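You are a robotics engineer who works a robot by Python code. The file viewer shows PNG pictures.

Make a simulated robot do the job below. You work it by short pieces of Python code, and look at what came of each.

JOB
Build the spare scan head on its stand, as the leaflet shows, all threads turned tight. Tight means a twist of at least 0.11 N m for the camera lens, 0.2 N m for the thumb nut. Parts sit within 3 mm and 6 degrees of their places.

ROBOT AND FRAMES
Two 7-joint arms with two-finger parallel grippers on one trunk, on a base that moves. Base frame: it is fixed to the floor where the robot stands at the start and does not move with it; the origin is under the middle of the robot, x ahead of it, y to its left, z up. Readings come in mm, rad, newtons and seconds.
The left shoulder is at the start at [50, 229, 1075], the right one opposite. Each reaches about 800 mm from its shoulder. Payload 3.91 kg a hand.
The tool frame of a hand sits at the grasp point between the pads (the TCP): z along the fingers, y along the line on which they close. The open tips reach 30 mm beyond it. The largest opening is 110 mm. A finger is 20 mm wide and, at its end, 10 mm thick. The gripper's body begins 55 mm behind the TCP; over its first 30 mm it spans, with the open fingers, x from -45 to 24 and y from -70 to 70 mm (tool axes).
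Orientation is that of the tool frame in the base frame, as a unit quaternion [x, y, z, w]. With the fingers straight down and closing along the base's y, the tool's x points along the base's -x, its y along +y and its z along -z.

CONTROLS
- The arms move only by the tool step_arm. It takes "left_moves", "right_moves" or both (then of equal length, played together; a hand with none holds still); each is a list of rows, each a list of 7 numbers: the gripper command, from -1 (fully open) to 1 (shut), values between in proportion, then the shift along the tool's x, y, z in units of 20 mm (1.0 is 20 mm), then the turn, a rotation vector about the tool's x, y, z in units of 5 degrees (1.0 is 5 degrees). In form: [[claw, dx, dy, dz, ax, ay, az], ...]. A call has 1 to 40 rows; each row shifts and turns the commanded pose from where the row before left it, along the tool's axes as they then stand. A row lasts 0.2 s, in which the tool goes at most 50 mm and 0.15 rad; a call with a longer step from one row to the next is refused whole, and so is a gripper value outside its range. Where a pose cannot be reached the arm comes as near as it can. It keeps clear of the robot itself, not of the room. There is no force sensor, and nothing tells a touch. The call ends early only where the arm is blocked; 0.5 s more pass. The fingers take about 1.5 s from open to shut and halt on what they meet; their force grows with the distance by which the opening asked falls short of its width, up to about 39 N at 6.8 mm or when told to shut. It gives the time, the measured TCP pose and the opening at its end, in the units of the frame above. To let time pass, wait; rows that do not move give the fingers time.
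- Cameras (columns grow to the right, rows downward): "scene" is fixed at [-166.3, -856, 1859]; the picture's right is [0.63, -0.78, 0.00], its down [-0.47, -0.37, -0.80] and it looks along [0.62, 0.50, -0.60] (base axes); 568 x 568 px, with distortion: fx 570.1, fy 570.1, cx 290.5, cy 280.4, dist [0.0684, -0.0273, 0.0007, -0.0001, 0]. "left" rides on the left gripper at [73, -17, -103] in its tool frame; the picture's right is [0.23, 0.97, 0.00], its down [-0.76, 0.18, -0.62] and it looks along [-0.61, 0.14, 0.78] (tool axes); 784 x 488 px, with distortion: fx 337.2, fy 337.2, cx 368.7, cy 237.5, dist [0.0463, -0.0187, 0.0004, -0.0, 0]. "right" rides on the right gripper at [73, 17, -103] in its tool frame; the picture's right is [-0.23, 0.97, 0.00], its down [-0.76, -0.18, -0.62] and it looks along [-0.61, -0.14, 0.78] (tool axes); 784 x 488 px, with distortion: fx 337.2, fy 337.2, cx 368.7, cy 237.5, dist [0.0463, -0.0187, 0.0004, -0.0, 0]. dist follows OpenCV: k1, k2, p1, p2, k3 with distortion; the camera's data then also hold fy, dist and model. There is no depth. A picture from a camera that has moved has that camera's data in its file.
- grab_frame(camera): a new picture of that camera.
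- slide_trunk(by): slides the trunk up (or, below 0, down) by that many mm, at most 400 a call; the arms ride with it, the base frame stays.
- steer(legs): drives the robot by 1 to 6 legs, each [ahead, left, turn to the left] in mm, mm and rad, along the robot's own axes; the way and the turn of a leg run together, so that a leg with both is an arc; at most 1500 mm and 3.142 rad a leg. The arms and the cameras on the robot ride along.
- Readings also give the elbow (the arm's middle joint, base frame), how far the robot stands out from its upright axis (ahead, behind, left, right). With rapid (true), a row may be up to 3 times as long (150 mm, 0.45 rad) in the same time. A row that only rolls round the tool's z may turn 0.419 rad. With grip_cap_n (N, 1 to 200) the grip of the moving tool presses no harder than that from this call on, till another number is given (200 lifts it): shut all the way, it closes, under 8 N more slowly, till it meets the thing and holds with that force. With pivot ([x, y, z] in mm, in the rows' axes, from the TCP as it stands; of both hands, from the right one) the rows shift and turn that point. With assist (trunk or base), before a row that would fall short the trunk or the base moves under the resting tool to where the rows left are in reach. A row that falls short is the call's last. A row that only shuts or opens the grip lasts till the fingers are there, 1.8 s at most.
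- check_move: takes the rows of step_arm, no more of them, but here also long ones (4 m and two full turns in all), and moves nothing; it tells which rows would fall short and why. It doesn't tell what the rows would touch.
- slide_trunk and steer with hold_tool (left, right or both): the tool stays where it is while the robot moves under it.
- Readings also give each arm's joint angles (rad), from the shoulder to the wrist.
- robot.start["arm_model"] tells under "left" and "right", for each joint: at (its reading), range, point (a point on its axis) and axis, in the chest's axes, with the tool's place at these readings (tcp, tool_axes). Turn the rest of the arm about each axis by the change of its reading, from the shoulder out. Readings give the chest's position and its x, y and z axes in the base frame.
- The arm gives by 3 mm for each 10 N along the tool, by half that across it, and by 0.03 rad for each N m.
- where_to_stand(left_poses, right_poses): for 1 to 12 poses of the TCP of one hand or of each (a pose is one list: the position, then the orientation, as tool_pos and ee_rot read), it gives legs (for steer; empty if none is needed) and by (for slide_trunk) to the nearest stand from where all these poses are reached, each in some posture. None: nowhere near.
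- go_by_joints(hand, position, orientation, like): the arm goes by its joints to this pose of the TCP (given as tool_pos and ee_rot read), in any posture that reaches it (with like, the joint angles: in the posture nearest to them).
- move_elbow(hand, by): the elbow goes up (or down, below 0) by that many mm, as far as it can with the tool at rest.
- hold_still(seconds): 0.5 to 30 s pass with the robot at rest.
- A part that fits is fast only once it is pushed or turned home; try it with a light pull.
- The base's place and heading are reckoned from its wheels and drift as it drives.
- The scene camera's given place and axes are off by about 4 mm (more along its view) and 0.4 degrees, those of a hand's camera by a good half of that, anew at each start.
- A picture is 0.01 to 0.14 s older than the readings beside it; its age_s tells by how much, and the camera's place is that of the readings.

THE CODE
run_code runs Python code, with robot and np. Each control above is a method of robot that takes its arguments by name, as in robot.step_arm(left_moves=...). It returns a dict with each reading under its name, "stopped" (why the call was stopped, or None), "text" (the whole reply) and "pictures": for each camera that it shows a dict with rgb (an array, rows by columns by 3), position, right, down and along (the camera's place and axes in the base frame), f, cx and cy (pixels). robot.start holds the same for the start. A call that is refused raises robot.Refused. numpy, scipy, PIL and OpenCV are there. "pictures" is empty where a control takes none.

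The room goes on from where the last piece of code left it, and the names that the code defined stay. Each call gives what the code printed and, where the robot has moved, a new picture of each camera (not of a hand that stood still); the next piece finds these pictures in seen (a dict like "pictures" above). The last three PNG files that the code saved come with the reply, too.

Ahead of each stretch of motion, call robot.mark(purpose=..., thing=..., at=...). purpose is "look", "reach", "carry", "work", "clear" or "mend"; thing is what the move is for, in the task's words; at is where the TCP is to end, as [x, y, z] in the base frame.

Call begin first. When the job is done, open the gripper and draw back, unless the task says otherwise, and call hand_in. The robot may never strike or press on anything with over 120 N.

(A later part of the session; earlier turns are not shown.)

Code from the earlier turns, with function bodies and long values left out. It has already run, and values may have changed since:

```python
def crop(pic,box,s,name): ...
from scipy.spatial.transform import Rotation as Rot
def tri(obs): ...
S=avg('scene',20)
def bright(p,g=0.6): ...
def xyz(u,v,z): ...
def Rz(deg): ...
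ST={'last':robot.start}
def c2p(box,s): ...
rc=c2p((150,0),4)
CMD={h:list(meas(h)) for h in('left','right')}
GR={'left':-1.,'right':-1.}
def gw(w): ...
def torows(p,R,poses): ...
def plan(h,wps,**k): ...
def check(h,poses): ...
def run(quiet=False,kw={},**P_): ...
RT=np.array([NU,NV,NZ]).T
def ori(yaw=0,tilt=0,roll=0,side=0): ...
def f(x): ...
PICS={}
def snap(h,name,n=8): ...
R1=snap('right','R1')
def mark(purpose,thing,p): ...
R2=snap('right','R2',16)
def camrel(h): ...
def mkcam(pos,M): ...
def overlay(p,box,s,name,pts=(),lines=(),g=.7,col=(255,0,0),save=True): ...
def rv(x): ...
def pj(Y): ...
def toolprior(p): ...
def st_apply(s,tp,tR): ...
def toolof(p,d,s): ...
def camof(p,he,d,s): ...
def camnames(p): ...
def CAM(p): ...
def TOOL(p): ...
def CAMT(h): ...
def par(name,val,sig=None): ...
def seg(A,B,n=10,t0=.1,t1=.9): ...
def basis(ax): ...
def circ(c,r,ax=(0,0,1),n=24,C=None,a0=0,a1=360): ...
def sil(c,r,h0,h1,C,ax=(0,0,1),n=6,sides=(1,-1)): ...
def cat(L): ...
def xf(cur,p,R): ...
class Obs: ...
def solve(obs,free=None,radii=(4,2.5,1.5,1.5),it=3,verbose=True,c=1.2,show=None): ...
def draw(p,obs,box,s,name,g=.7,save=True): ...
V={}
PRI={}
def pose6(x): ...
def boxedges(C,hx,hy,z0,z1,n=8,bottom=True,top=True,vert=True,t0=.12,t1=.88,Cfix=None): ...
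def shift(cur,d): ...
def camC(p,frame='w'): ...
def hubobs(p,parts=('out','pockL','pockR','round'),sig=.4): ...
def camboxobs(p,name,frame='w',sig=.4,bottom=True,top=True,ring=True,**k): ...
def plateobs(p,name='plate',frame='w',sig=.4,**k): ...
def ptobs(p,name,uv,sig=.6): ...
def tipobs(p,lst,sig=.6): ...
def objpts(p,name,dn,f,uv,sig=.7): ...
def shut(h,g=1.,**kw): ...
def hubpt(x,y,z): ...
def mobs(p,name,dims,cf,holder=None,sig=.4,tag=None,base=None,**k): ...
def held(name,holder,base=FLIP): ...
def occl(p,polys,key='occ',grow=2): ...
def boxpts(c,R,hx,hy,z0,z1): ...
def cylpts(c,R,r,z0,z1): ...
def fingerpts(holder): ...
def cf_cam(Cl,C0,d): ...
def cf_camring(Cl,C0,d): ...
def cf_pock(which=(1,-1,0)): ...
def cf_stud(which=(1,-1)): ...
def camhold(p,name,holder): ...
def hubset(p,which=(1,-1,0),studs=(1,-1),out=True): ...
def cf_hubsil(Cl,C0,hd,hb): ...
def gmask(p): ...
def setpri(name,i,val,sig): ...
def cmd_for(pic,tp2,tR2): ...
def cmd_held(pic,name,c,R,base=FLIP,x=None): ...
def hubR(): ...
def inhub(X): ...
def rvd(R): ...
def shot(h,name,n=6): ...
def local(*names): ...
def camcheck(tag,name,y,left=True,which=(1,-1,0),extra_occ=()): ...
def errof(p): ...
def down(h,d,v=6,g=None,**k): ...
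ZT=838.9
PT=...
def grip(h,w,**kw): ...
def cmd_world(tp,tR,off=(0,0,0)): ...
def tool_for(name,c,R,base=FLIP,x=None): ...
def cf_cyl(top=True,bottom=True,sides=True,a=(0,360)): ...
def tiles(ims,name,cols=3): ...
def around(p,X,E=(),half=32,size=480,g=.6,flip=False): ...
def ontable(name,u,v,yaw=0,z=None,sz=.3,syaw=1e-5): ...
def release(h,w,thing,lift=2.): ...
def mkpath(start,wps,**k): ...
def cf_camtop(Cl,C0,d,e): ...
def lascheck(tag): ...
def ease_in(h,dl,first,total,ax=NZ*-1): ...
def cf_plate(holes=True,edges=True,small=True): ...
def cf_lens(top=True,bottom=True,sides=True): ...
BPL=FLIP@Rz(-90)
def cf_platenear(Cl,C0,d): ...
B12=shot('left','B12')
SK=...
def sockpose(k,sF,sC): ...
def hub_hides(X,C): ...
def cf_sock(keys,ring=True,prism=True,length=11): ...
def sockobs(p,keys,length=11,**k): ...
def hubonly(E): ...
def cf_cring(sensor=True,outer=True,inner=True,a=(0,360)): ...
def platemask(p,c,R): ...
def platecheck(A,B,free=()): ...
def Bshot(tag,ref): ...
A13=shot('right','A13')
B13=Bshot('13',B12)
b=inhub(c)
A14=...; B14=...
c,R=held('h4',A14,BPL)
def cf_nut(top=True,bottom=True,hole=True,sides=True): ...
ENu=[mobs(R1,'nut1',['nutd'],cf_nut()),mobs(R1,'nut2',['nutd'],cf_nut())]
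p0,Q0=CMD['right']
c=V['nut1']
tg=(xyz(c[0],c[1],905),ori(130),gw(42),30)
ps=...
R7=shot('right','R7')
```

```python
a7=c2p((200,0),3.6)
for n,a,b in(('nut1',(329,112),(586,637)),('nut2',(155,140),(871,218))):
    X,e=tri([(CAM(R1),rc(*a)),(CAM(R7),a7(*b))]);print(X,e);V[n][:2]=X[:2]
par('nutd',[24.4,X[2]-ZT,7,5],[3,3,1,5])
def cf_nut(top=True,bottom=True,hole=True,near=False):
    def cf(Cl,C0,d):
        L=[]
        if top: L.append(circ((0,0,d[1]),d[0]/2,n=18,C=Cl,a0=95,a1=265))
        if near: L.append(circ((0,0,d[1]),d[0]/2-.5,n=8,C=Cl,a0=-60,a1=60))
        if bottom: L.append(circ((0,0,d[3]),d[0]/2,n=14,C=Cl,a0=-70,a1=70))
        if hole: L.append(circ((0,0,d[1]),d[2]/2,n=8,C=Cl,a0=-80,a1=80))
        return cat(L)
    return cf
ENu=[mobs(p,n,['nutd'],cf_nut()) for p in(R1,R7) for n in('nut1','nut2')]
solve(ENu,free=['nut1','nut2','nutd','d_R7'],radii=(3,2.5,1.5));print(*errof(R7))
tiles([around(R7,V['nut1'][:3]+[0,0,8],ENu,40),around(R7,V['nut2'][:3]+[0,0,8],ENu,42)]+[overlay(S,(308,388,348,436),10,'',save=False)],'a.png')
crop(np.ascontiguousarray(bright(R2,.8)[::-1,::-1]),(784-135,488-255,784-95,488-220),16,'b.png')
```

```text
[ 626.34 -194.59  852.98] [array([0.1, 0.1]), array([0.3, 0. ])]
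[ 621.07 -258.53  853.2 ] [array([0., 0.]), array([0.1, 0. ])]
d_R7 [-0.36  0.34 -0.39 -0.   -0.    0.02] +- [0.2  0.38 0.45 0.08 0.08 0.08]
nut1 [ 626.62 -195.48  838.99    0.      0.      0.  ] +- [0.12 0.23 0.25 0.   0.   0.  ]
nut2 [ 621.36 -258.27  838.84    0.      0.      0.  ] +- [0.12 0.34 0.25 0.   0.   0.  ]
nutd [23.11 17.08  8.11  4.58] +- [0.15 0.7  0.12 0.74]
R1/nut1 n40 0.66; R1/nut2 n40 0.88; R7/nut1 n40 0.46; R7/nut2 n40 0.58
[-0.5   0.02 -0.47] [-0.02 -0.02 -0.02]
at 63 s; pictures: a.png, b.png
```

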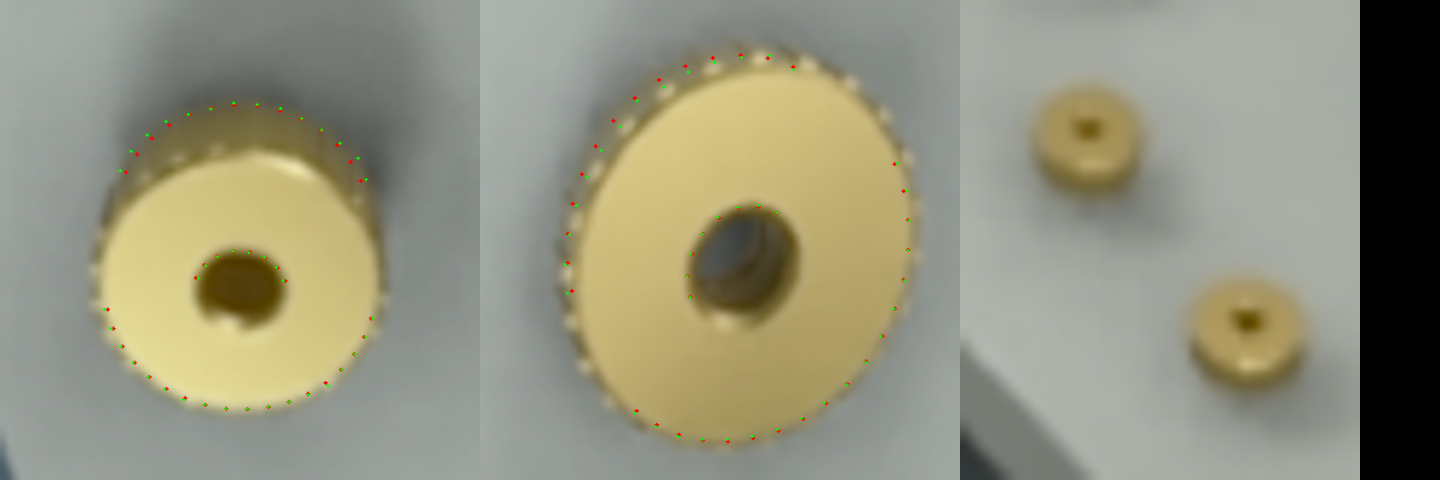

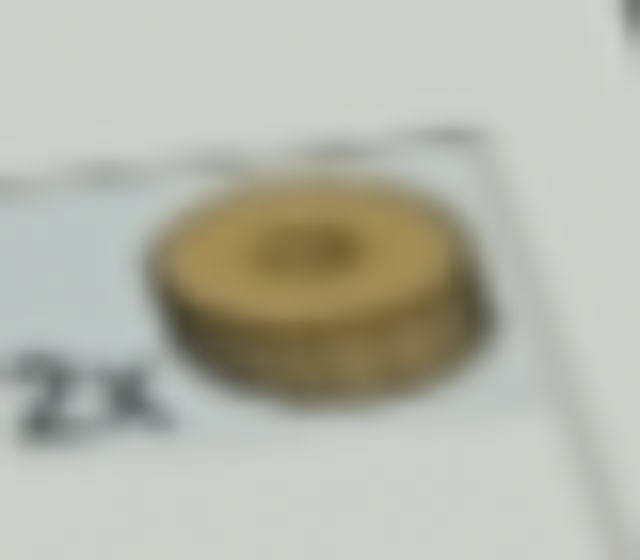

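```python
tg=(xyz(626.6,-194.9,873.3),ori(130),GR['right'])
run(right=plan('right',[tg],v=16))
G5=shot('right','G5')
par('nutd',[23,15,7.5,5,24.4],[1,2,1,3,1])
def cf_nut(top=True,bottom=True,hole=True,near=False):
    def cf(Cl,C0,d):
        L=[]
        if top: L.append(circ((0,0,d[1]),d[0]/2,n=14,C=Cl,a0=115,a1=245))
        if near: L.append(circ((0,0,d[1]),d[0]/2,n=12,C=Cl,a0=-75,a1=75))
        if bottom: L.append(circ((0,0,d[3]),d[4]/2,n=14,C=Cl,a0=-70,a1=70))
        if hole: L.append(circ((0,0,d[1]),d[2]/2,n=10,C=Cl,a0=-90,a1=90))
        return cat(L)
    return cf
V['nut1'][:2]=626.4,-194.7;V['nut2'][:2]=621.1,-258.5
ENu=[mobs(p,n,['nutd'],cf_nut(near=p is not R1,bottom=(p is not R1 and n=='nut1'))) for p in(R7,G5) for n in('nut1','nut2')]+[Obs(R1,[n,'nutd'],lambda C,x,d:x[:3]+[0,0,d[1]],uv=rc(*a),sig=.25) for n,a in(('nut1',(329,112)),('nut2',(155,140)))]
solve(ENu,free=['nut1','nut2','nutd','d_R7','d_G5'],radii=(3,2,1.5));print(*errof(G5))
tp,tR=TOOL(G5);x=tR.T@(V['nut1'][:3]-tp);print('in tool',x)
tiles([around(G5,V['nut1'][:3]+[0,0,8],ENu,50,700),around(G5,V['nut2'][:3]+[0,0,8],ENu,55,700)],'a.png')
```

```text
right t 63.8 uvz [ 627.99 -195.42  873.  ] err [ 1.39 -0.52 -0.3 ] rot err deg [ 0.1  -0.06  0.06] w 42.0 q [1.721, 1.492, -1.775, 2.459, 1.536, -1.529, -1.304] elbow [ 441.69 -430.69 1076.2 ] chest z 1073.5
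d_G5 [ 0.03 -0.32  0.88 -0.02  0.   -0.  ] +- [0.21 0.31 0.34 0.08 0.08 0.07]
d_R7 [-0.2   0.05 -0.63 -0.02  0.01  0.01] +- [0.22 0.32 0.37 0.08 0.08 0.07]
nut1 [ 626.27 -194.74  839.07    0.      0.      0.  ] +- [0.18 0.25 0.25 0.   0.   0.  ]
nut2 [ 620.99 -258.4   838.69    0.      0.      0.  ] +- [0.19 0.29 0.26 0.   0.   0.  ]
nutd [23.98 14.1   7.92  3.26 24.79] +- [0.1  0.57 0.07 0.69 0.28]
R7/nut1 n50 0.41; R7/nut2 n36 0.24; G5/nut1 n50 0.37; G5/nut2 n35 0.41; R1/ n2 0.09; R1/ n2 0.16
[ 0.66 -0.51  0.18] [-0.03 -0.04 -0.03]
in tool [-1.18  0.34 34.41]
at 64 s; pictures: scene, right, a.png
```

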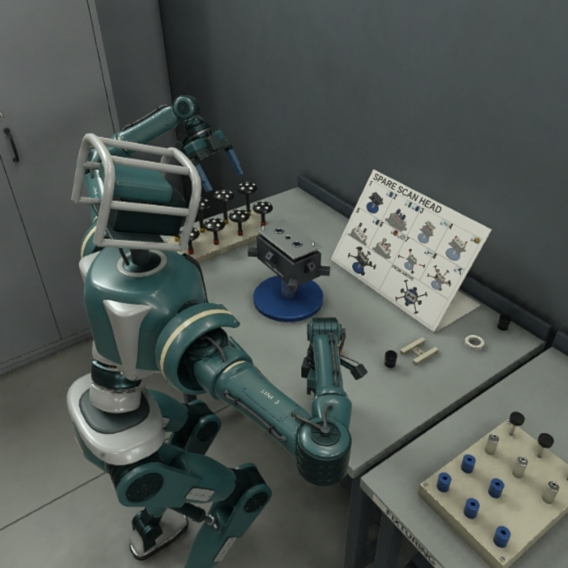

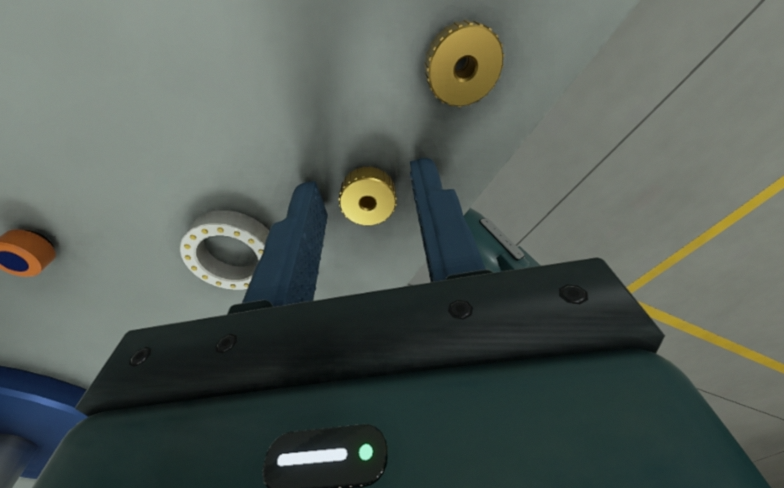

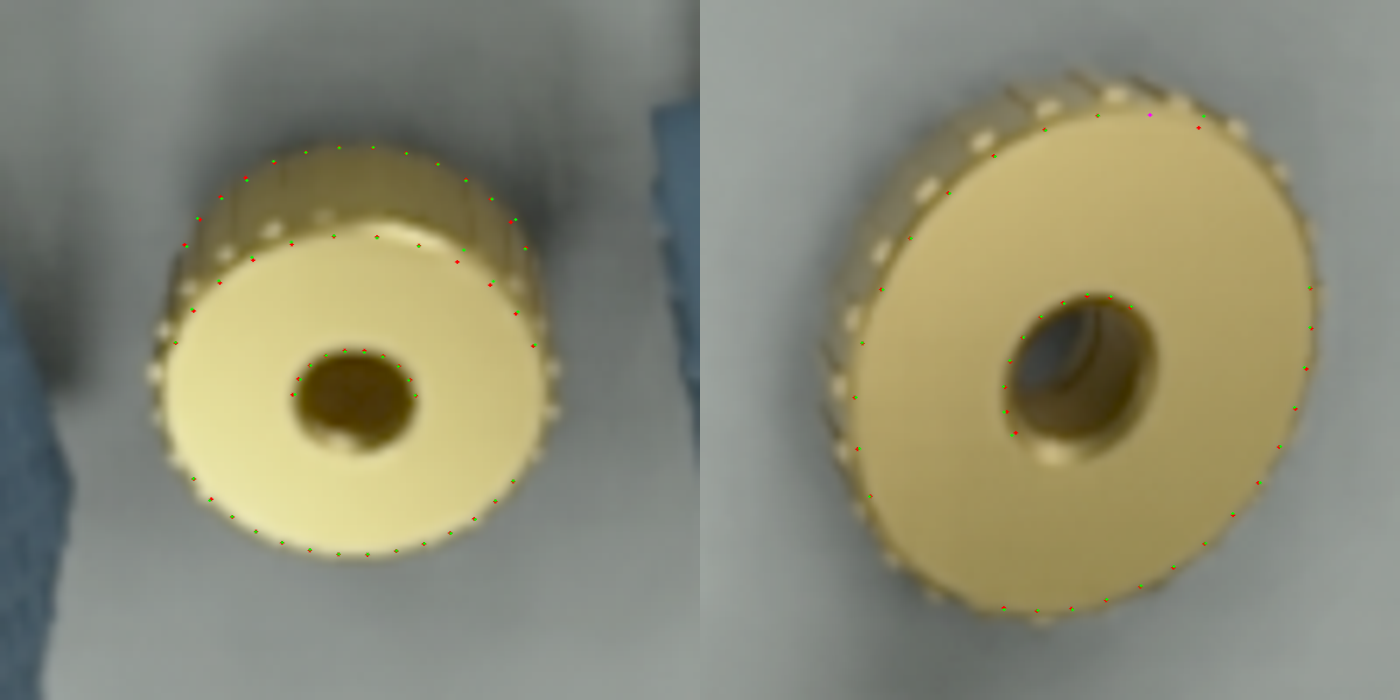

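```python
lib9=r'''
def nested(cf):
    def f(Cl,C0,x,*d):
        c,R=pose6(x);return xf(cf(R.T@(Cl-c),R.T@(C0-c),*d),c,R)
    return f
def cf_ptop(which=(1,-1,0),edges=True):
    def cf(Cl,C0,d):
        L=[];hx,hy=d[0]/2,d[1]/2;cs=[(-hx,-hy),(hx,-hy),(hx,hy),(-hx,hy)];vis=[C0[1]<-hy+5,C0[0]>hx-5,C0[1]>hy-5,C0[0]<-hx+5]
        if edges:
            for i in range(4):
                if not vis[i]: L.append(seg((*cs[i],0),(*cs[(i+1)%4],0),18,.04,.96))
        for s in which: L.append(circ((0,s*d[2],0),(d[3] if s else d[4])/2,n=10,C=Cl,a0=-70,a1=70))
        return cat(L)
    return cf
def cf_studtip(which):
    def cf(Cl,C0,s):
        L=[]
        for k in which:
            c=np.array([-k*s[0],k*s[1],0]);L+=[sil(c,s[4]/2,22,s[5]-1.5,Cl,n=4),circ(c+[0,0,s[5]],s[4]/2,n=5,C=Cl,a0=120,a1=240)]
        return cat(L)
    return cf
ONHUB=[]   # things standing on the hub, as functions giving points in the hub's frame
def hubw(X): c,R=pose6(V['hub']);return np.array(X)@R.T+c
def hubtrack(p,extra=(),holes=(1,-1,0),rings=('cL','cR'),studs=(1,-1),socks=tuple(SK),plate=True):
    I3=np.eye(3);base=occl(p,list(extra)+[hubw(x) for x in ONHUB],key=None,grow=2)
    pm=base|occl(p,[hubw(boxpts(np.array([0,0,19.6]),I3,45,85,-4.6,0))],key=None,grow=2)
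    E=[]
    if plate: E+=[mobs(p,'hub',['plateH','plated'],nested(cf_ptop(holes)),tag='plate',occ=base)]
    E+=[mobs(p,'hub',[k,'cringd'],cf_cring(outer=False),tag=k,occ=base,sig=.6) for k in rings]
    if studs: E+=[mobs(p,'hub',['stud'],cf_studtip(studs),tag='stud',occ=base,sig=.6)]
    if socks: E+=sockobs(p,socks,occ=pm)
    return E
def nudge(h,d):
    p,R=CMD[h];return run(**{h:[(p+R@np.array(d,float),R,GR[h])]},quiet=True)
'''
open('lib9.py','w').write(lib9);exec(lib9)
p,R=CMD['right'];p=p+R@np.array([-1.,0,0])
run(right=[(p,R,GR['right']),(p,R,1)],quiet=True);print(ST['last']['right_width'])
par('h5',[x[0]+1,0,x[2],0,0,0],[.7,.3,.4,.3,.5,1e-5])
def yawpath(y0,y1): pass
p1,Q1=cmd_world(*tool_for('h5',hubpt(30,-70,36),Rz(222)),off=(0.3,.1,-.3))
p0,Q0=CMD['right']
ps=plan('right',[(p0+[0,0,60],ori(135),1,30),(xyz(700,-90,1095),ori(175),1),(p1+[0,0,35],ori(218),1),(p1,Q1,1,16)],blend=55,w=.145);ps+=[ps[-1]]*2
print(len(ps),check('right',ps))
```

```text
23.7
18 every row is in reach
at 65 s; pictures: scene, right
```

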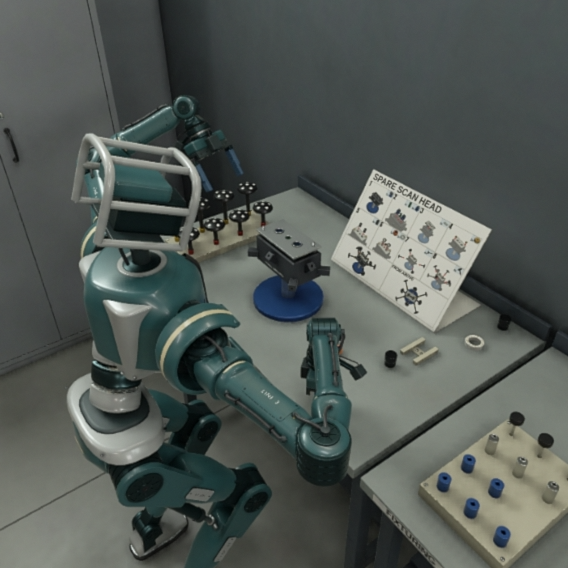

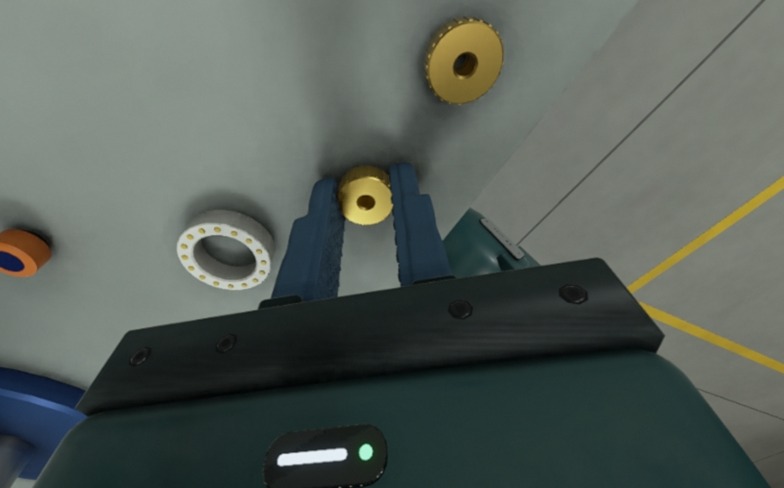

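```python
mark('carry','thumb nut',p1-[0,0,6])
run(right=ps)
def cf_nutside(Cl,C0,d): return cat([circ((0,0,d[3]),d[4]/2,n=10,C=Cl,a0=-80,a1=80),sil((0,0,0),d[4]/2,d[3]+1,d[1]-1,Cl,n=4)])
def nutcheck(tag,name,k,free=(),left=False,radii=(3,2,1.5),verbose=False):
    A=shot('right','A'+tag);c,R=held(name,A);N=[cylpts(c,R,12.6,3,14.2)]
    E=hubtrack(A,N,studs=(-k,) if inhub(c)[2]<30 else (1,-1))+[mobs(A,name,['nutd'],cf_nut(near=True),A)]
    fr=['d_A'+tag]+list(free);B=None
    if left:
        B=Bshot(tag,B14);E+=hubtrack(B,N+fingerpts(A),holes=(),rings=());fr+=['d_B'+tag]
    solve(E,free=fr,radii=radii,verbose=verbose)
    c,R=held(name,A);print(tag,'nut vs stud',inhub(c)-[-30*k,70*k,0],'in hand',V[name],'err',*errof(A));return A,B,E
A15,B15,E15=nutcheck('15','h5',-1,['h5'],left=True,verbose=True)
draw(A15,E15,(200,0,700,300),3,'a.png');draw(B15,E15,(260,140,400,260),8,'b.png');
```

```text
right t 68.4 uvz [ 820.92   94.54 1097.7 ] err [ 0.78  0.16 -0.35] rot err deg [-0.03  0.11  0.27] w 23.7 q [2.016, 0.173, -1.536, 1.225, 1.955, -1.815, -2.765] elbow [ 674.34 -156.94 1207.2 ] chest z 1073.2
d_A15 [ 0.54  0.    0.09 -0.04 -0.12 -0.08] +- [0.1  0.08 0.09 0.04 0.06 0.03]
d_B15 [ 0.46  0.36 -0.23 -0.    0.03 -0.07] +- [0.21 0.18 0.23 0.04 0.05 0.04]
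h5 [-0.31 -0.08 33.99  0.07 -0.07  0.  ] +- [0.18 0.09 0.27 0.27 0.33 0.  ]
A15/plate n57 0.32; A15/cL n26 1.01; A15/cR n27 0.89; A15/stud n13 0.45; A15/sock n39 0.33; A15/sring n16 0.35; A15/h5 n42 0.40; B15/plate n35 0.54; B15/stud n21 0.52; B15/sock n110 0.45; B15/sring n46 0.24
15 nut vs stud [ 0.39  0.01 35.9 ] in hand [-0.31 -0.08 33.99  0.07 -0.07  0.  ] err [ 0.72  0.14 -0.82] [-0.   -0.19 -0.29]
at 68 s; pictures: scene, right, a.png, b.png
```

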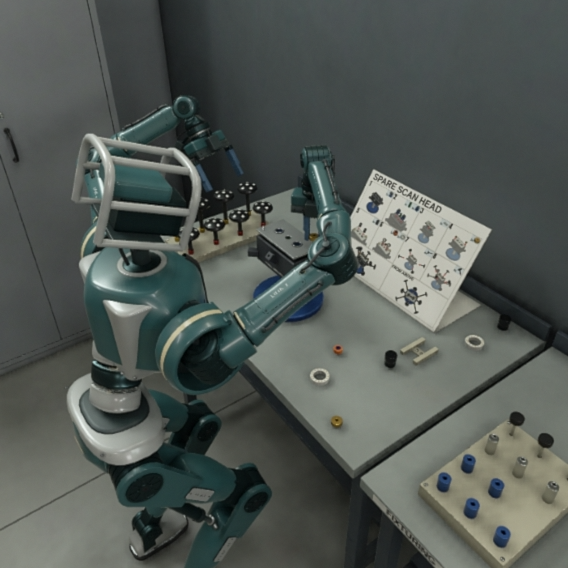

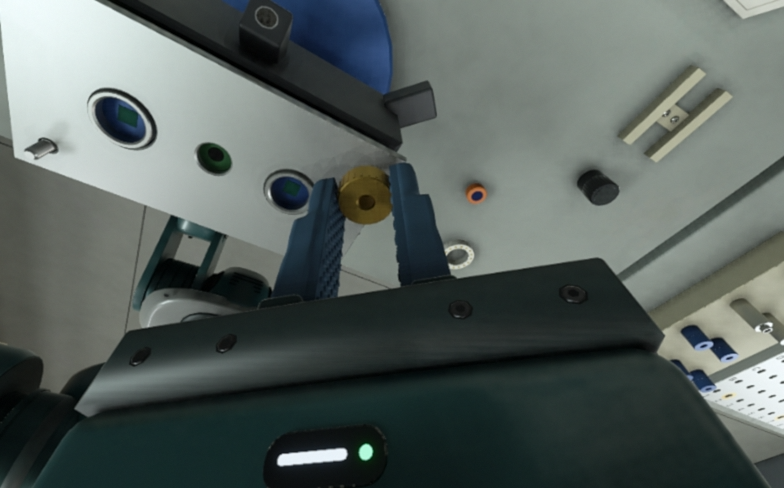

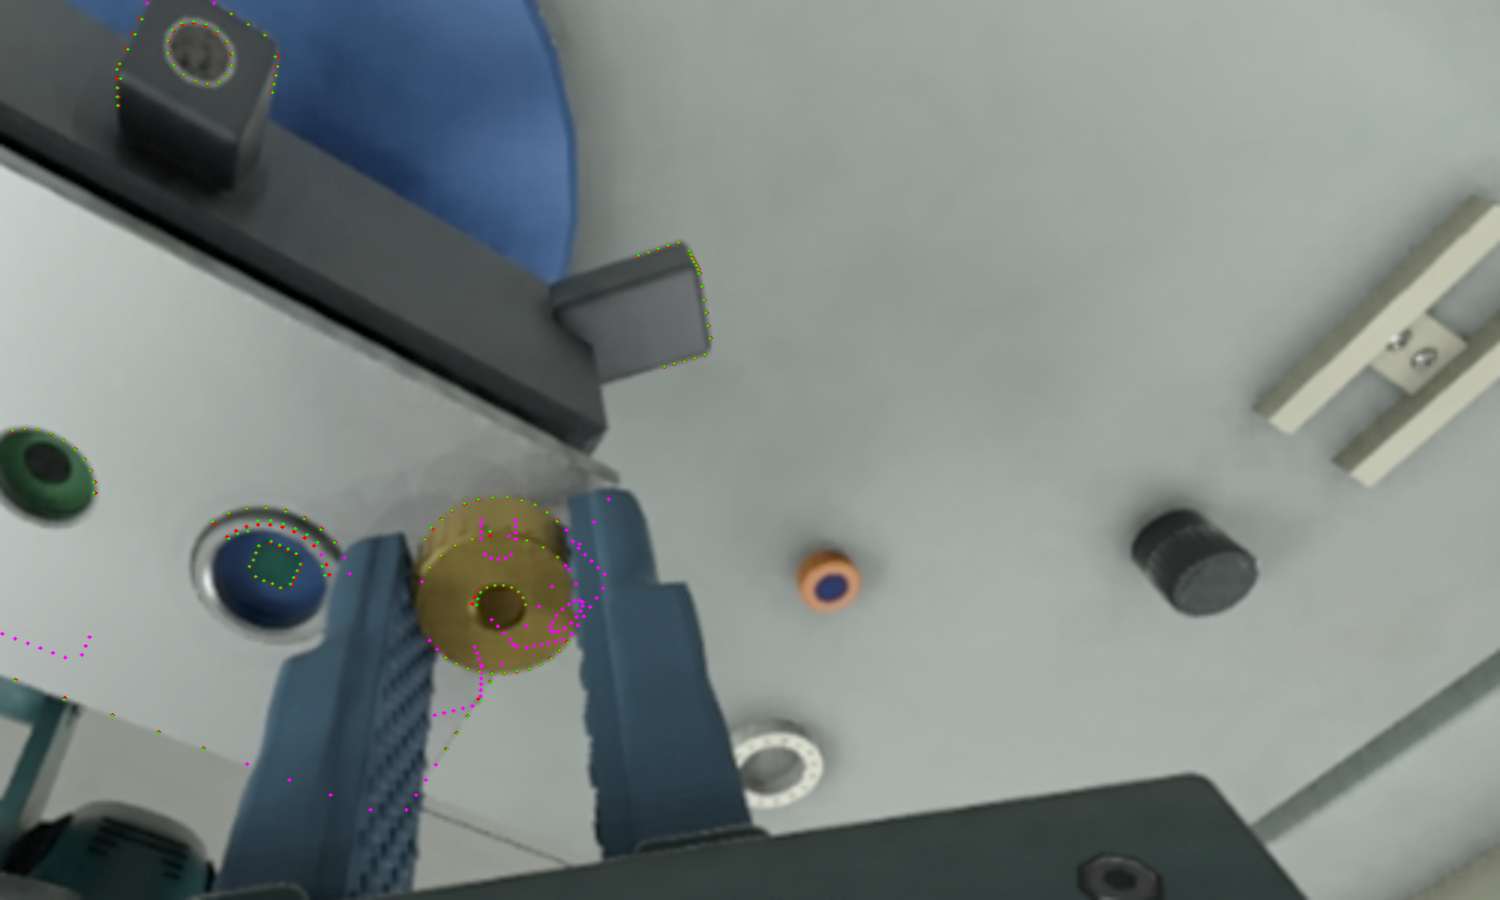

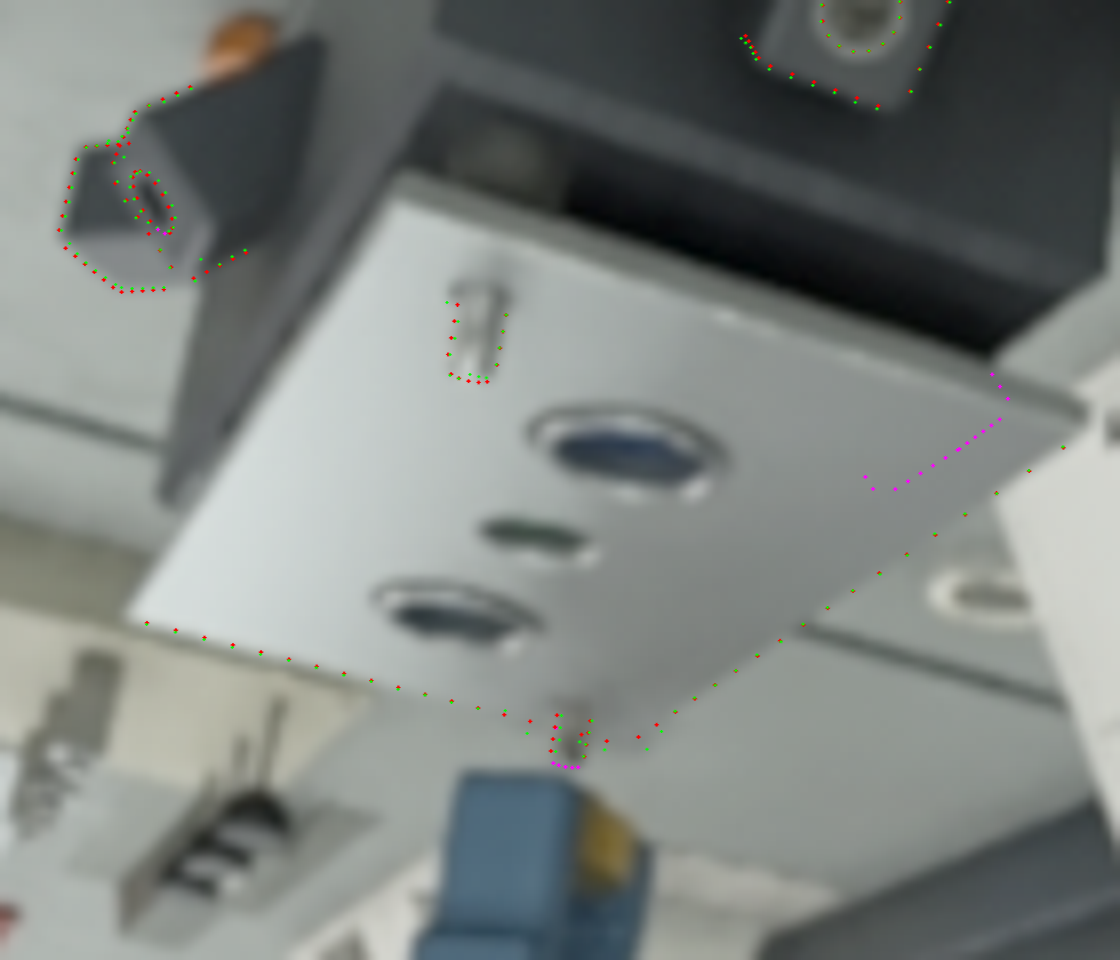

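```python
ease_in('right',xyz(-.35,0,0),3.8,9.9)
A16,_,E16=nutcheck('16','h5',-1,['h5']);print(ST['last']['text'])
```

```text
right t 69.9 uvz [ 820.1    94.11 1086.  ] err [ 0.32 -0.27 -2.15] rot err deg [0.11 0.03 0.27] w 23.7 q [1.998, 0.185, -1.538, 1.255, 1.944, -1.799, -2.752] elbow [ 678.13 -158.58 1200.5 ] chest z 1073.1
16 nut vs stud [-0.4  -0.13 25.63] in hand [-0.11 -0.06 33.82 -0.01  0.13  0.  ] err [ 0.17 -0.13 -1.35] [ 0.01 -0.1  -0.32]
t: 69.9
left_tool_pos: [819.1, 197.1, 1149.2]
left_ee_rot: [0.68, 0.67, -0.211, 0.211]
left_width: 110.1
left_joint angles: [2.482, 1.264, -1.899, 1.723, 2.356, -1.607, -0.689]
left_elbow: [621.3, 476.8, 1158.3]
right_tool_pos: [815.2, -129.9, 1086.0]
right_ee_rot: [0.974, 0.226, 0.0, -0.001]
right_width: 23.7
right_joint angles: [1.998, 0.185, -1.538, 1.255, 1.944, -1.799, -2.752]
right_elbow: [610.5, -335.1, 1200.5]
right joints allow a turn about the tool's z of: [6.109, -0.175]
trunk travel left (down, up): [-294.0, 209.0]
robot x, y, heading: [361.2, 6.3, -0.272]
stands out: [566.0, 295.0, 581.0, 328.0]
chest position: [361.9, 10.4, 1073.1]
chest axes: [[0.963, -0.2694, 0.0], [0.2694, 0.963, -0.0001], [0.0, 0.0001, 1.0]]
at 70 s; pictures: scene, right
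```

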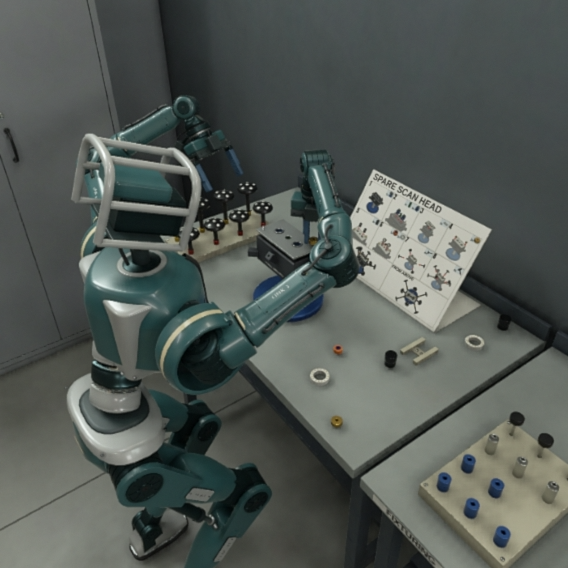

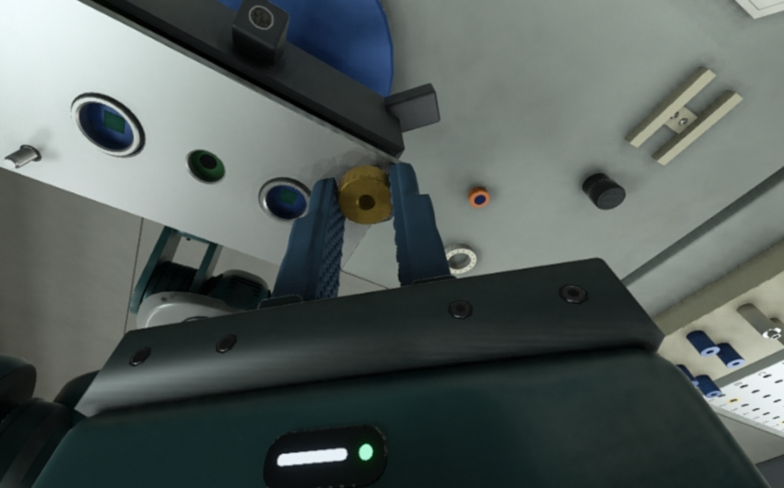

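```python
down('right',5.5,2.5)
A17,_,E17=nutcheck('17','h5',-1,['h5'])
```

```text
right t 70.8 uvz [ 820.01   94.08 1086.  ] err [ 0.22 -0.3   3.35] rot err deg [-0.03  0.11  0.27] w 23.7 q [1.997, 0.187, -1.536, 1.257, 1.941, -1.798, -2.751] elbow [ 676.78 -158.96 1200.8 ] chest z 1073.4
17 nut vs stud [-0.4  -0.11 25.66] in hand [-0.1  -0.04 33.8   0.02  0.1   0.  ] err [ 0.08 -0.14  4.15] [ 0.07 -0.23 -0.36]
at 71 s; pictures: scene
```

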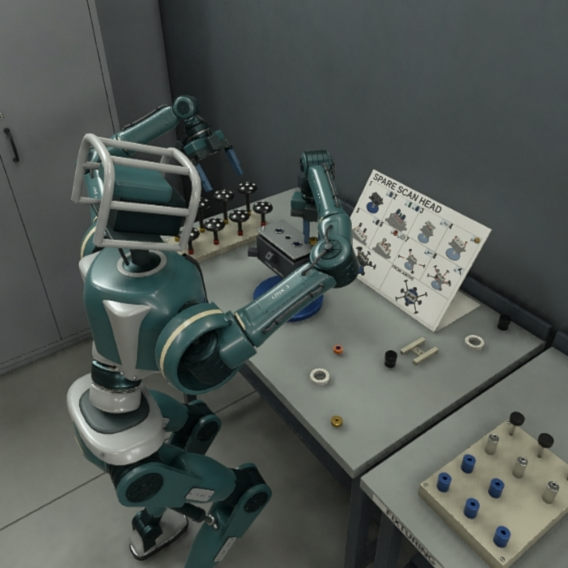

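```python
def rollposes(h,total,g=None,wmax=.41,start=None):
    p,R=start or CMD[h];g=GR[h] if g is None else g
    n=max(1,int(np.ceil(abs(total)/wmax+.9)));w=np.ones(n)
    if n>2: w[0]=w[-1]=.55
    a=np.cumsum(w)/w.sum()*total
    return [(p,R@Rot.from_rotvec([0,0,x]).as_matrix(),g) for x in a]
_tr=torows
def torows(p,R,poses):
    rows=_tr(p,R,poses);return [[r[0]]+[0. if abs(x)<1e-7 else x for x in r[1:]] for r in rows]
p,R=CMD['right'];p=p+[0,0,2.3]
ps=[(p,R,1)]+rollposes('right',5.65,start=(p,R))
mark('work','thumb nut',p)
run(right=ps)
A18,B18,E18=nutcheck('18','h5',-1,['h5'],left=True)
draw(A18,E18,(100,0,700,300),2.5,'a.png');
```

```text
right t 74.4 uvz [ 821.5    93.56 1086.6 ] err [ 1.72 -0.82  1.65] rot err deg [-0.06  0.1   0.16] w 23.7 q [2.332, 0.103, -2.082, 1.255, 2.412, -1.506, 2.698] elbow [ 628.85 -136.41 1280.  ] chest z 1073.7
18 nut vs stud [-0.16 -0.64 24.99] in hand [-0.25 -0.09 33.98  0.04  0.18  0.  ] err [ 0.45 -0.59  1.37] [ 0.28 -0.08  0.07]
at 74 s; pictures: scene, right, a.png
```

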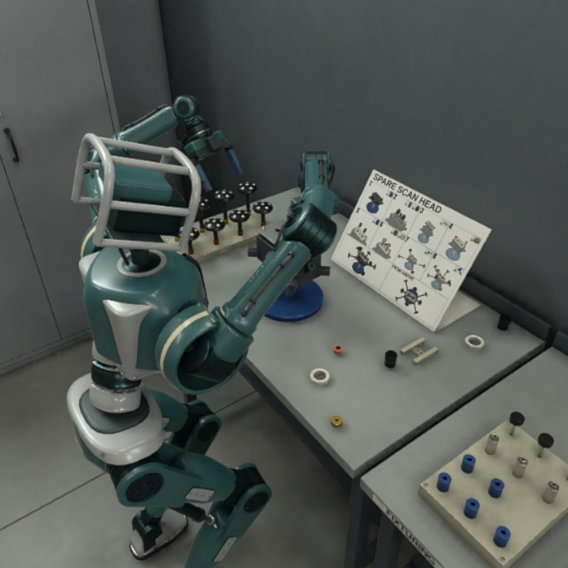

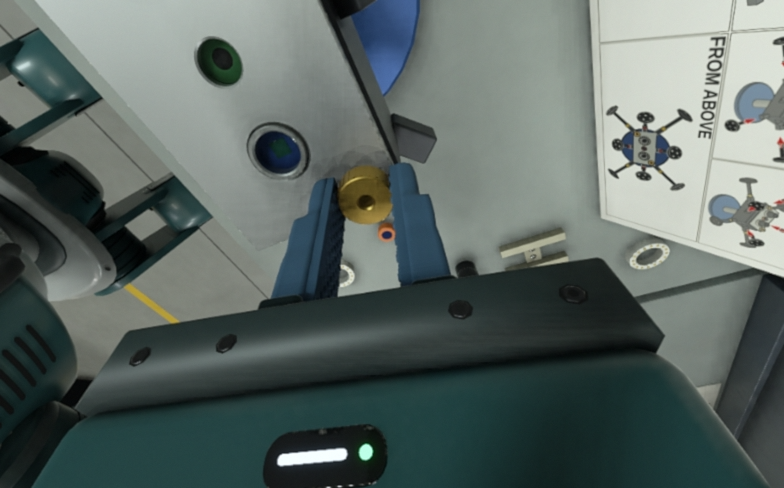

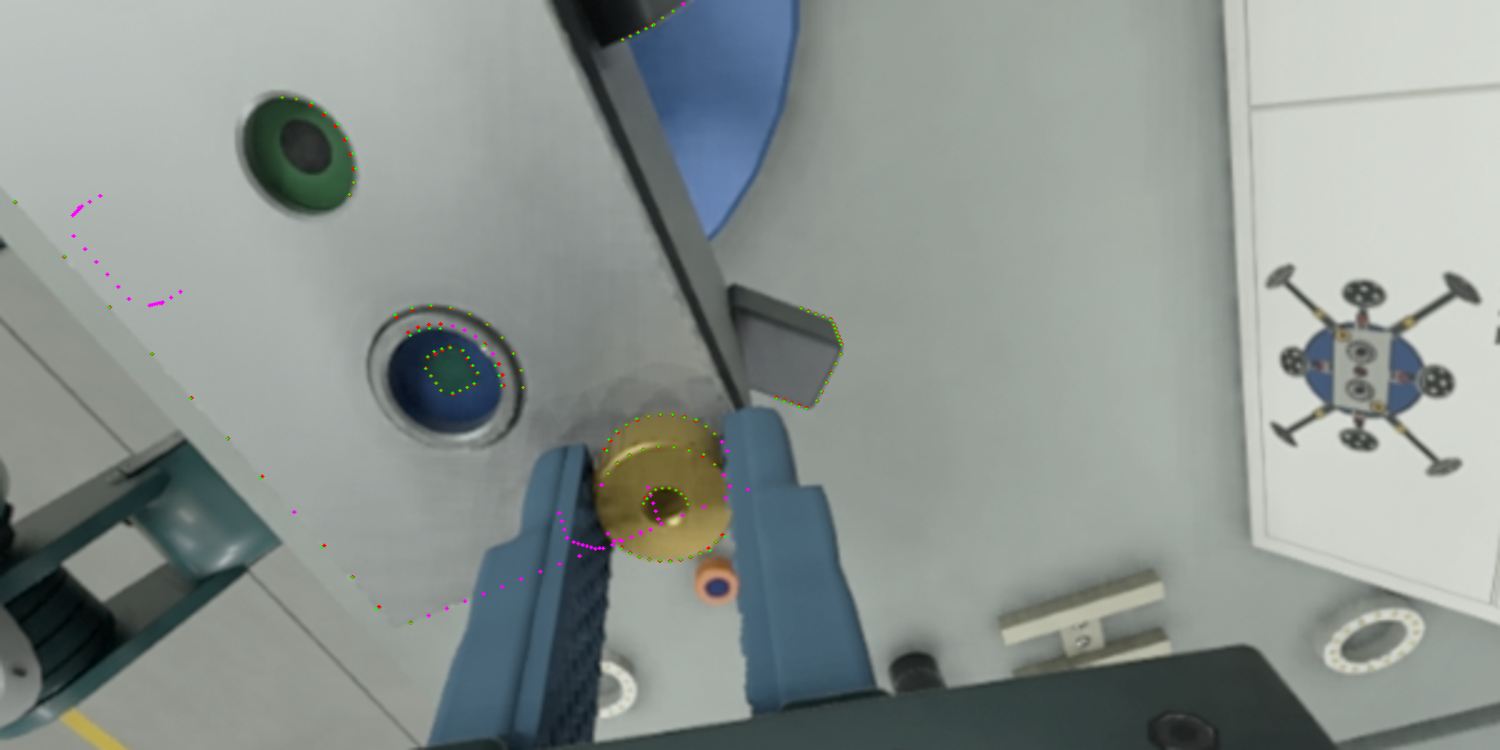

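```python
def stroke(h,wopen,dz,back=5.65,fwd=5.65,cap=25,shift=(0,0,0),quiet=True):
    p,R=CMD[h];go=gw(wopen);p=p+[0,0,dz]+xyz(*shift)
    ps=[(CMD[h][0],R,go)]+([(p,R,go)] if np.linalg.norm(p-CMD[h][0])>1e-6 else [])
    ps+=rollposes(h,-back,go,start=(p,R));R2=ps[-1][1]
    ps+=[(p,R2,go),(p,R2,1)]+rollposes(h,fwd,1,start=(p,R2))
    return run(**{h:ps},kw={'grip_cap_n':cap},quiet=quiet)
PRI['h5'][1][:3]=[.7,.3,2]
n=19
def nutcycle(name,k,dz,**kw):
    global n
    r=stroke('right',32,dz,**kw);PRI[name][0][:3]=V[name][:3]
    A,B,E=nutcheck(str(n),name,k,[name],radii=(4,2,1.5));n+=1
    print('   w',r['right_width'],'q7',r['right_joint angles'][6],'t',r['t']);return A,E
A,E=nutcycle('h5',-1,1.4)
draw(A,E,(100,0,700,300),2.5,'a.png');
```

```text
19 nut vs stud [-0.27 -0.47 23.67] in hand [-0.04 -0.06 33.47  0.07  0.24  0.  ] err [ 0.19 -0.39 -1.87] [-0.13 -0.2  -0.07]
   w 23.7 q7 2.697 t 82.9
at 83 s; pictures: scene, a.png
```

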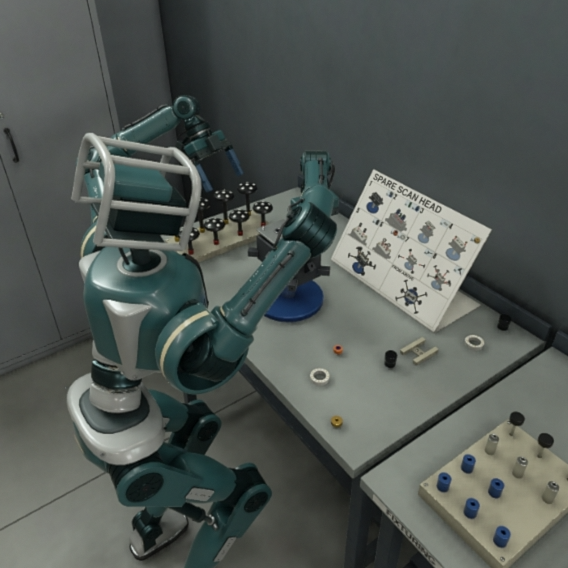

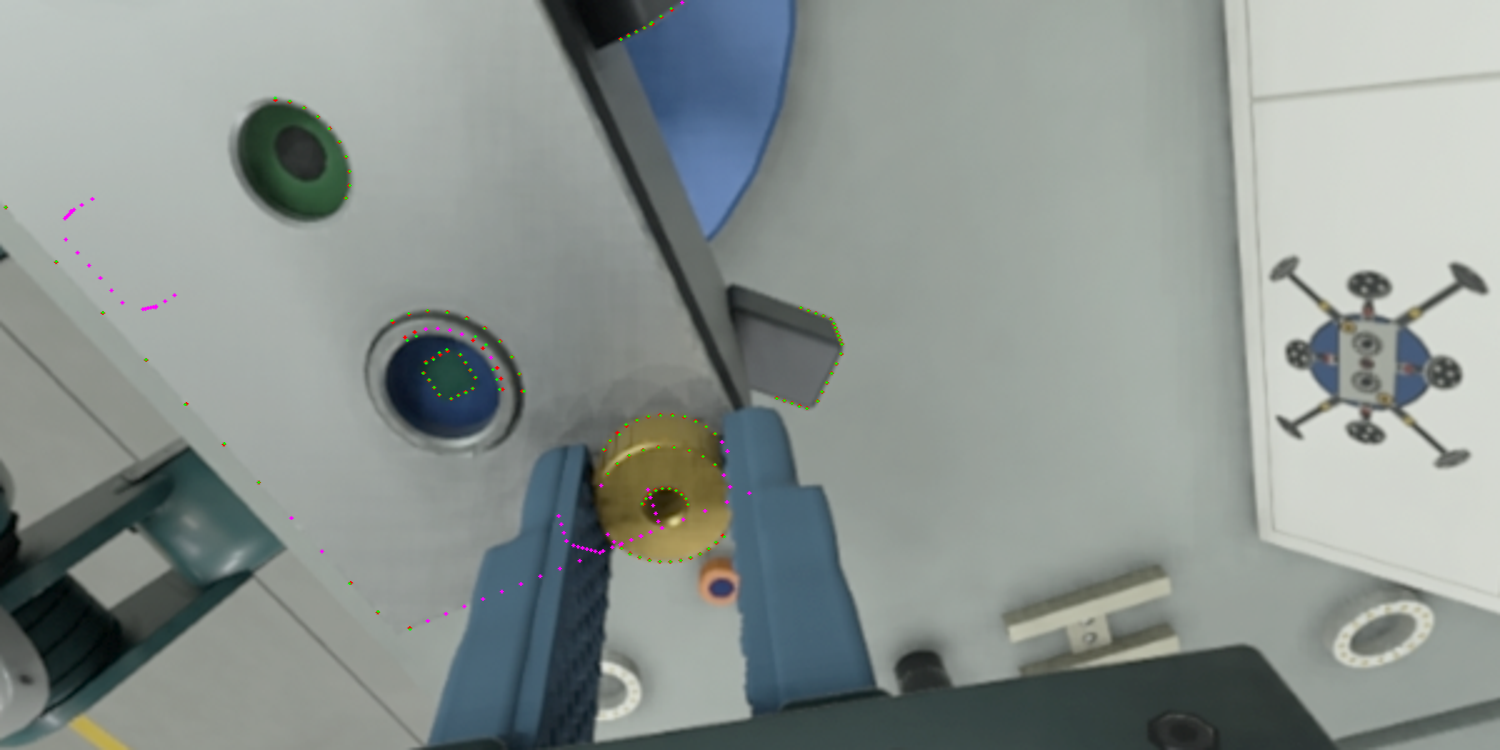

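```python
for i in range(4):
    A,E=nutcycle('h5',-1,-1.1 if i==0 else -.9)
    if errof(A)[1][2]>.3 or ST['last']['stopped']: break
draw(A,E,(100,0,700,300),2.5,'a.png');
```

```text
20 nut vs stud [-0.06 -0.27 23.81] in hand [ 0.23 -0.05 34.19  0.04  0.38  0.  ] err [ 0.3  -0.61  0.09] [ 0.13 -0.26  0.16]
   w 23.7 q7 2.676 t 91.5
21 nut vs stud [-0.13 -0.41 22.4 ] in hand [ 0.3  -0.06 34.67  0.11  0.14  0.  ] err [ 0.31 -0.74  0.06] [-0.01 -0.12 -0.14]
   w 23.7 q7 2.684 t 99.6
22 nut vs stud [-0.09 -0.36 22.12] in hand [ 0.69 -0.02 34.1   0.05  0.02  0.  ] err [ 0.17 -1.24  0.11] [ 0.3  -0.22  0.04]
   w 24.0 q7 2.677 t 107.6
23 nut vs stud [-0.03 -0.08 22.31] in hand [ 0.02  0.06 34.67  0.1   0.12  0.  ] err [ 0.29 -0.25  1.77] [ 0.25 -0.22  0.39]
   w 23.9 q7 2.683 t 115.5
at 115 s; pictures: scene, a.png
```

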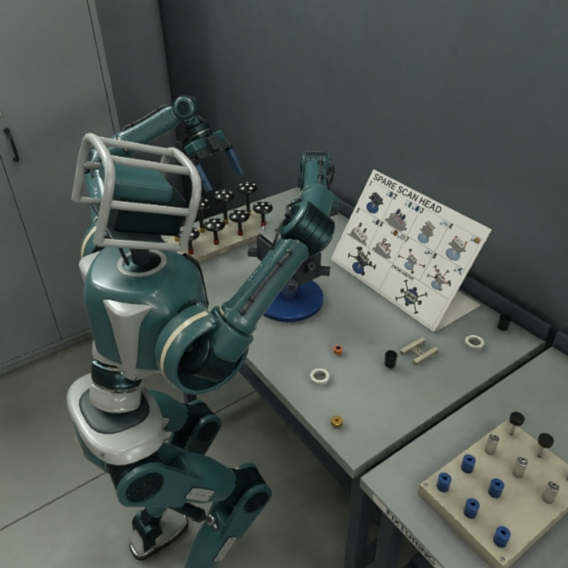

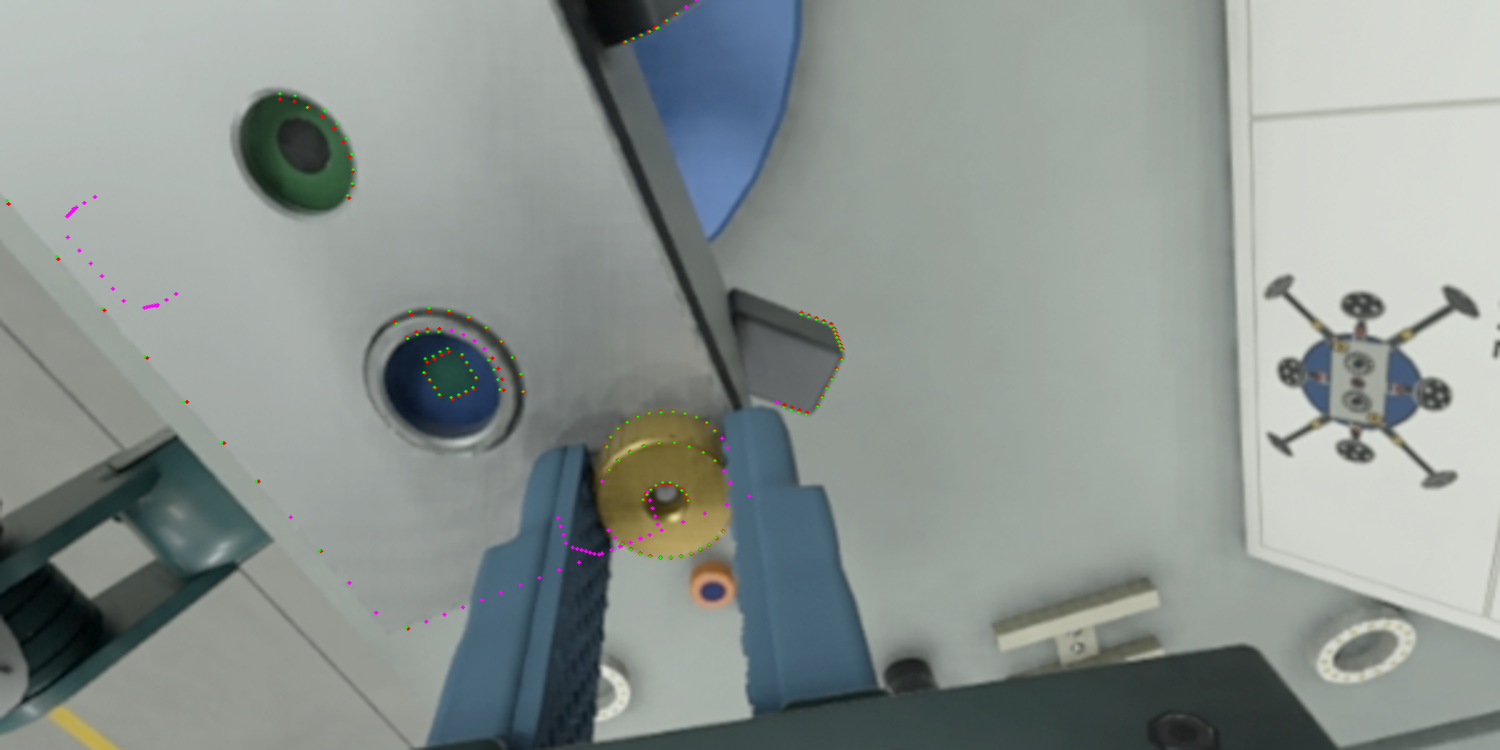

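```python
B=Bshot('23',B14);B=snap('left','B23',30);toolprior(B)
c,R=held('h5',A)
Eb=hubtrack(B,[cylpts(c,R,12.6,-2,14.2)]+fingerpts(A),holes=(),rings=());solve(Eb,free=['d_B23'],radii=(3,2,1.5));print(errof(B),errof(B14))
o=[mobs(B,'h5',['nutd'],cf_nut(near=True),A)]
tiles([around(B,hubpt(30,-70,26),(),20,640,flip=True,g=.9),around(B,hubpt(30,-70,26),o+Eb,20,640,flip=True,g=.9),around(B18,hubpt(30,-70,26),(),20,640,flip=True,g=.9),around(B15,hubpt(30,-70,36),(),20,640,flip=True,g=.9)],'a.png',2)
for k in range(18,24): p=PICS['A%d'%k];print(k,[rvd(x@(RT.T@p['cmd'][1]).T).round(2).tolist() for x in p['estR'][:3]],(p['est'][:3,2]-p['est'][3,2]),p['est'][:3,2].mean())
```

```text
d_B23 [ 0.04  0.8  -0.08 -0.03  0.02 -0.09] +- [0.22 0.19 0.23 0.04 0.05 0.04]
B23/plate n25 0.15; B23/stud n13 0.38; B23/sock n110 0.46; B23/sring n48 0.24
(array([ 1.54,  0.81, -0.72]), array([ 0.26, -0.11, -0.13])) (array([ 0.86,  0.56, -0.05]), array([ 0.3 , -0.24, -0.1 ]))
18 [[0.08, -0.08, -0.16], [0.04, 0.05, -0.31], [-0.0, 0.06, -0.35]] [1.65 1.15 0.3 ] 1085.9878715066995
19 [[-0.08, -0.08, -0.0], [-0.24, -0.15, 0.02], [-0.09, -0.18, -0.17]] [-1.35 -1.77 -1.37] 1084.8566127350575
20 [[-0.08, -0.08, -0.16], [-0.13, -0.14, -0.12], [-0.12, -0.17, -0.27]] [-0.35 -0.24 -0.3 ] 1084.9565532956433
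21 [[-0.08, -0.08, -0.16], [-0.07, -0.05, -0.28], [-0.19, 0.03, -0.41]] [0.65 0.35 0.16] 1084.7396446633322
22 [[-0.08, -0.08, -0.42], [-0.05, -0.14, -0.34], [0.01, -0.11, -0.5]] [-0.25 -0.49 -0.37] 1083.0828370061572
23 [[-0.16, -0.17, -0.0], [-0.06, -0.17, -0.07], [-0.11, -0.18, -0.01]] [0.85 0.84 0.88] 1083.4113267589273
at 115 s; pictures: a.png
```

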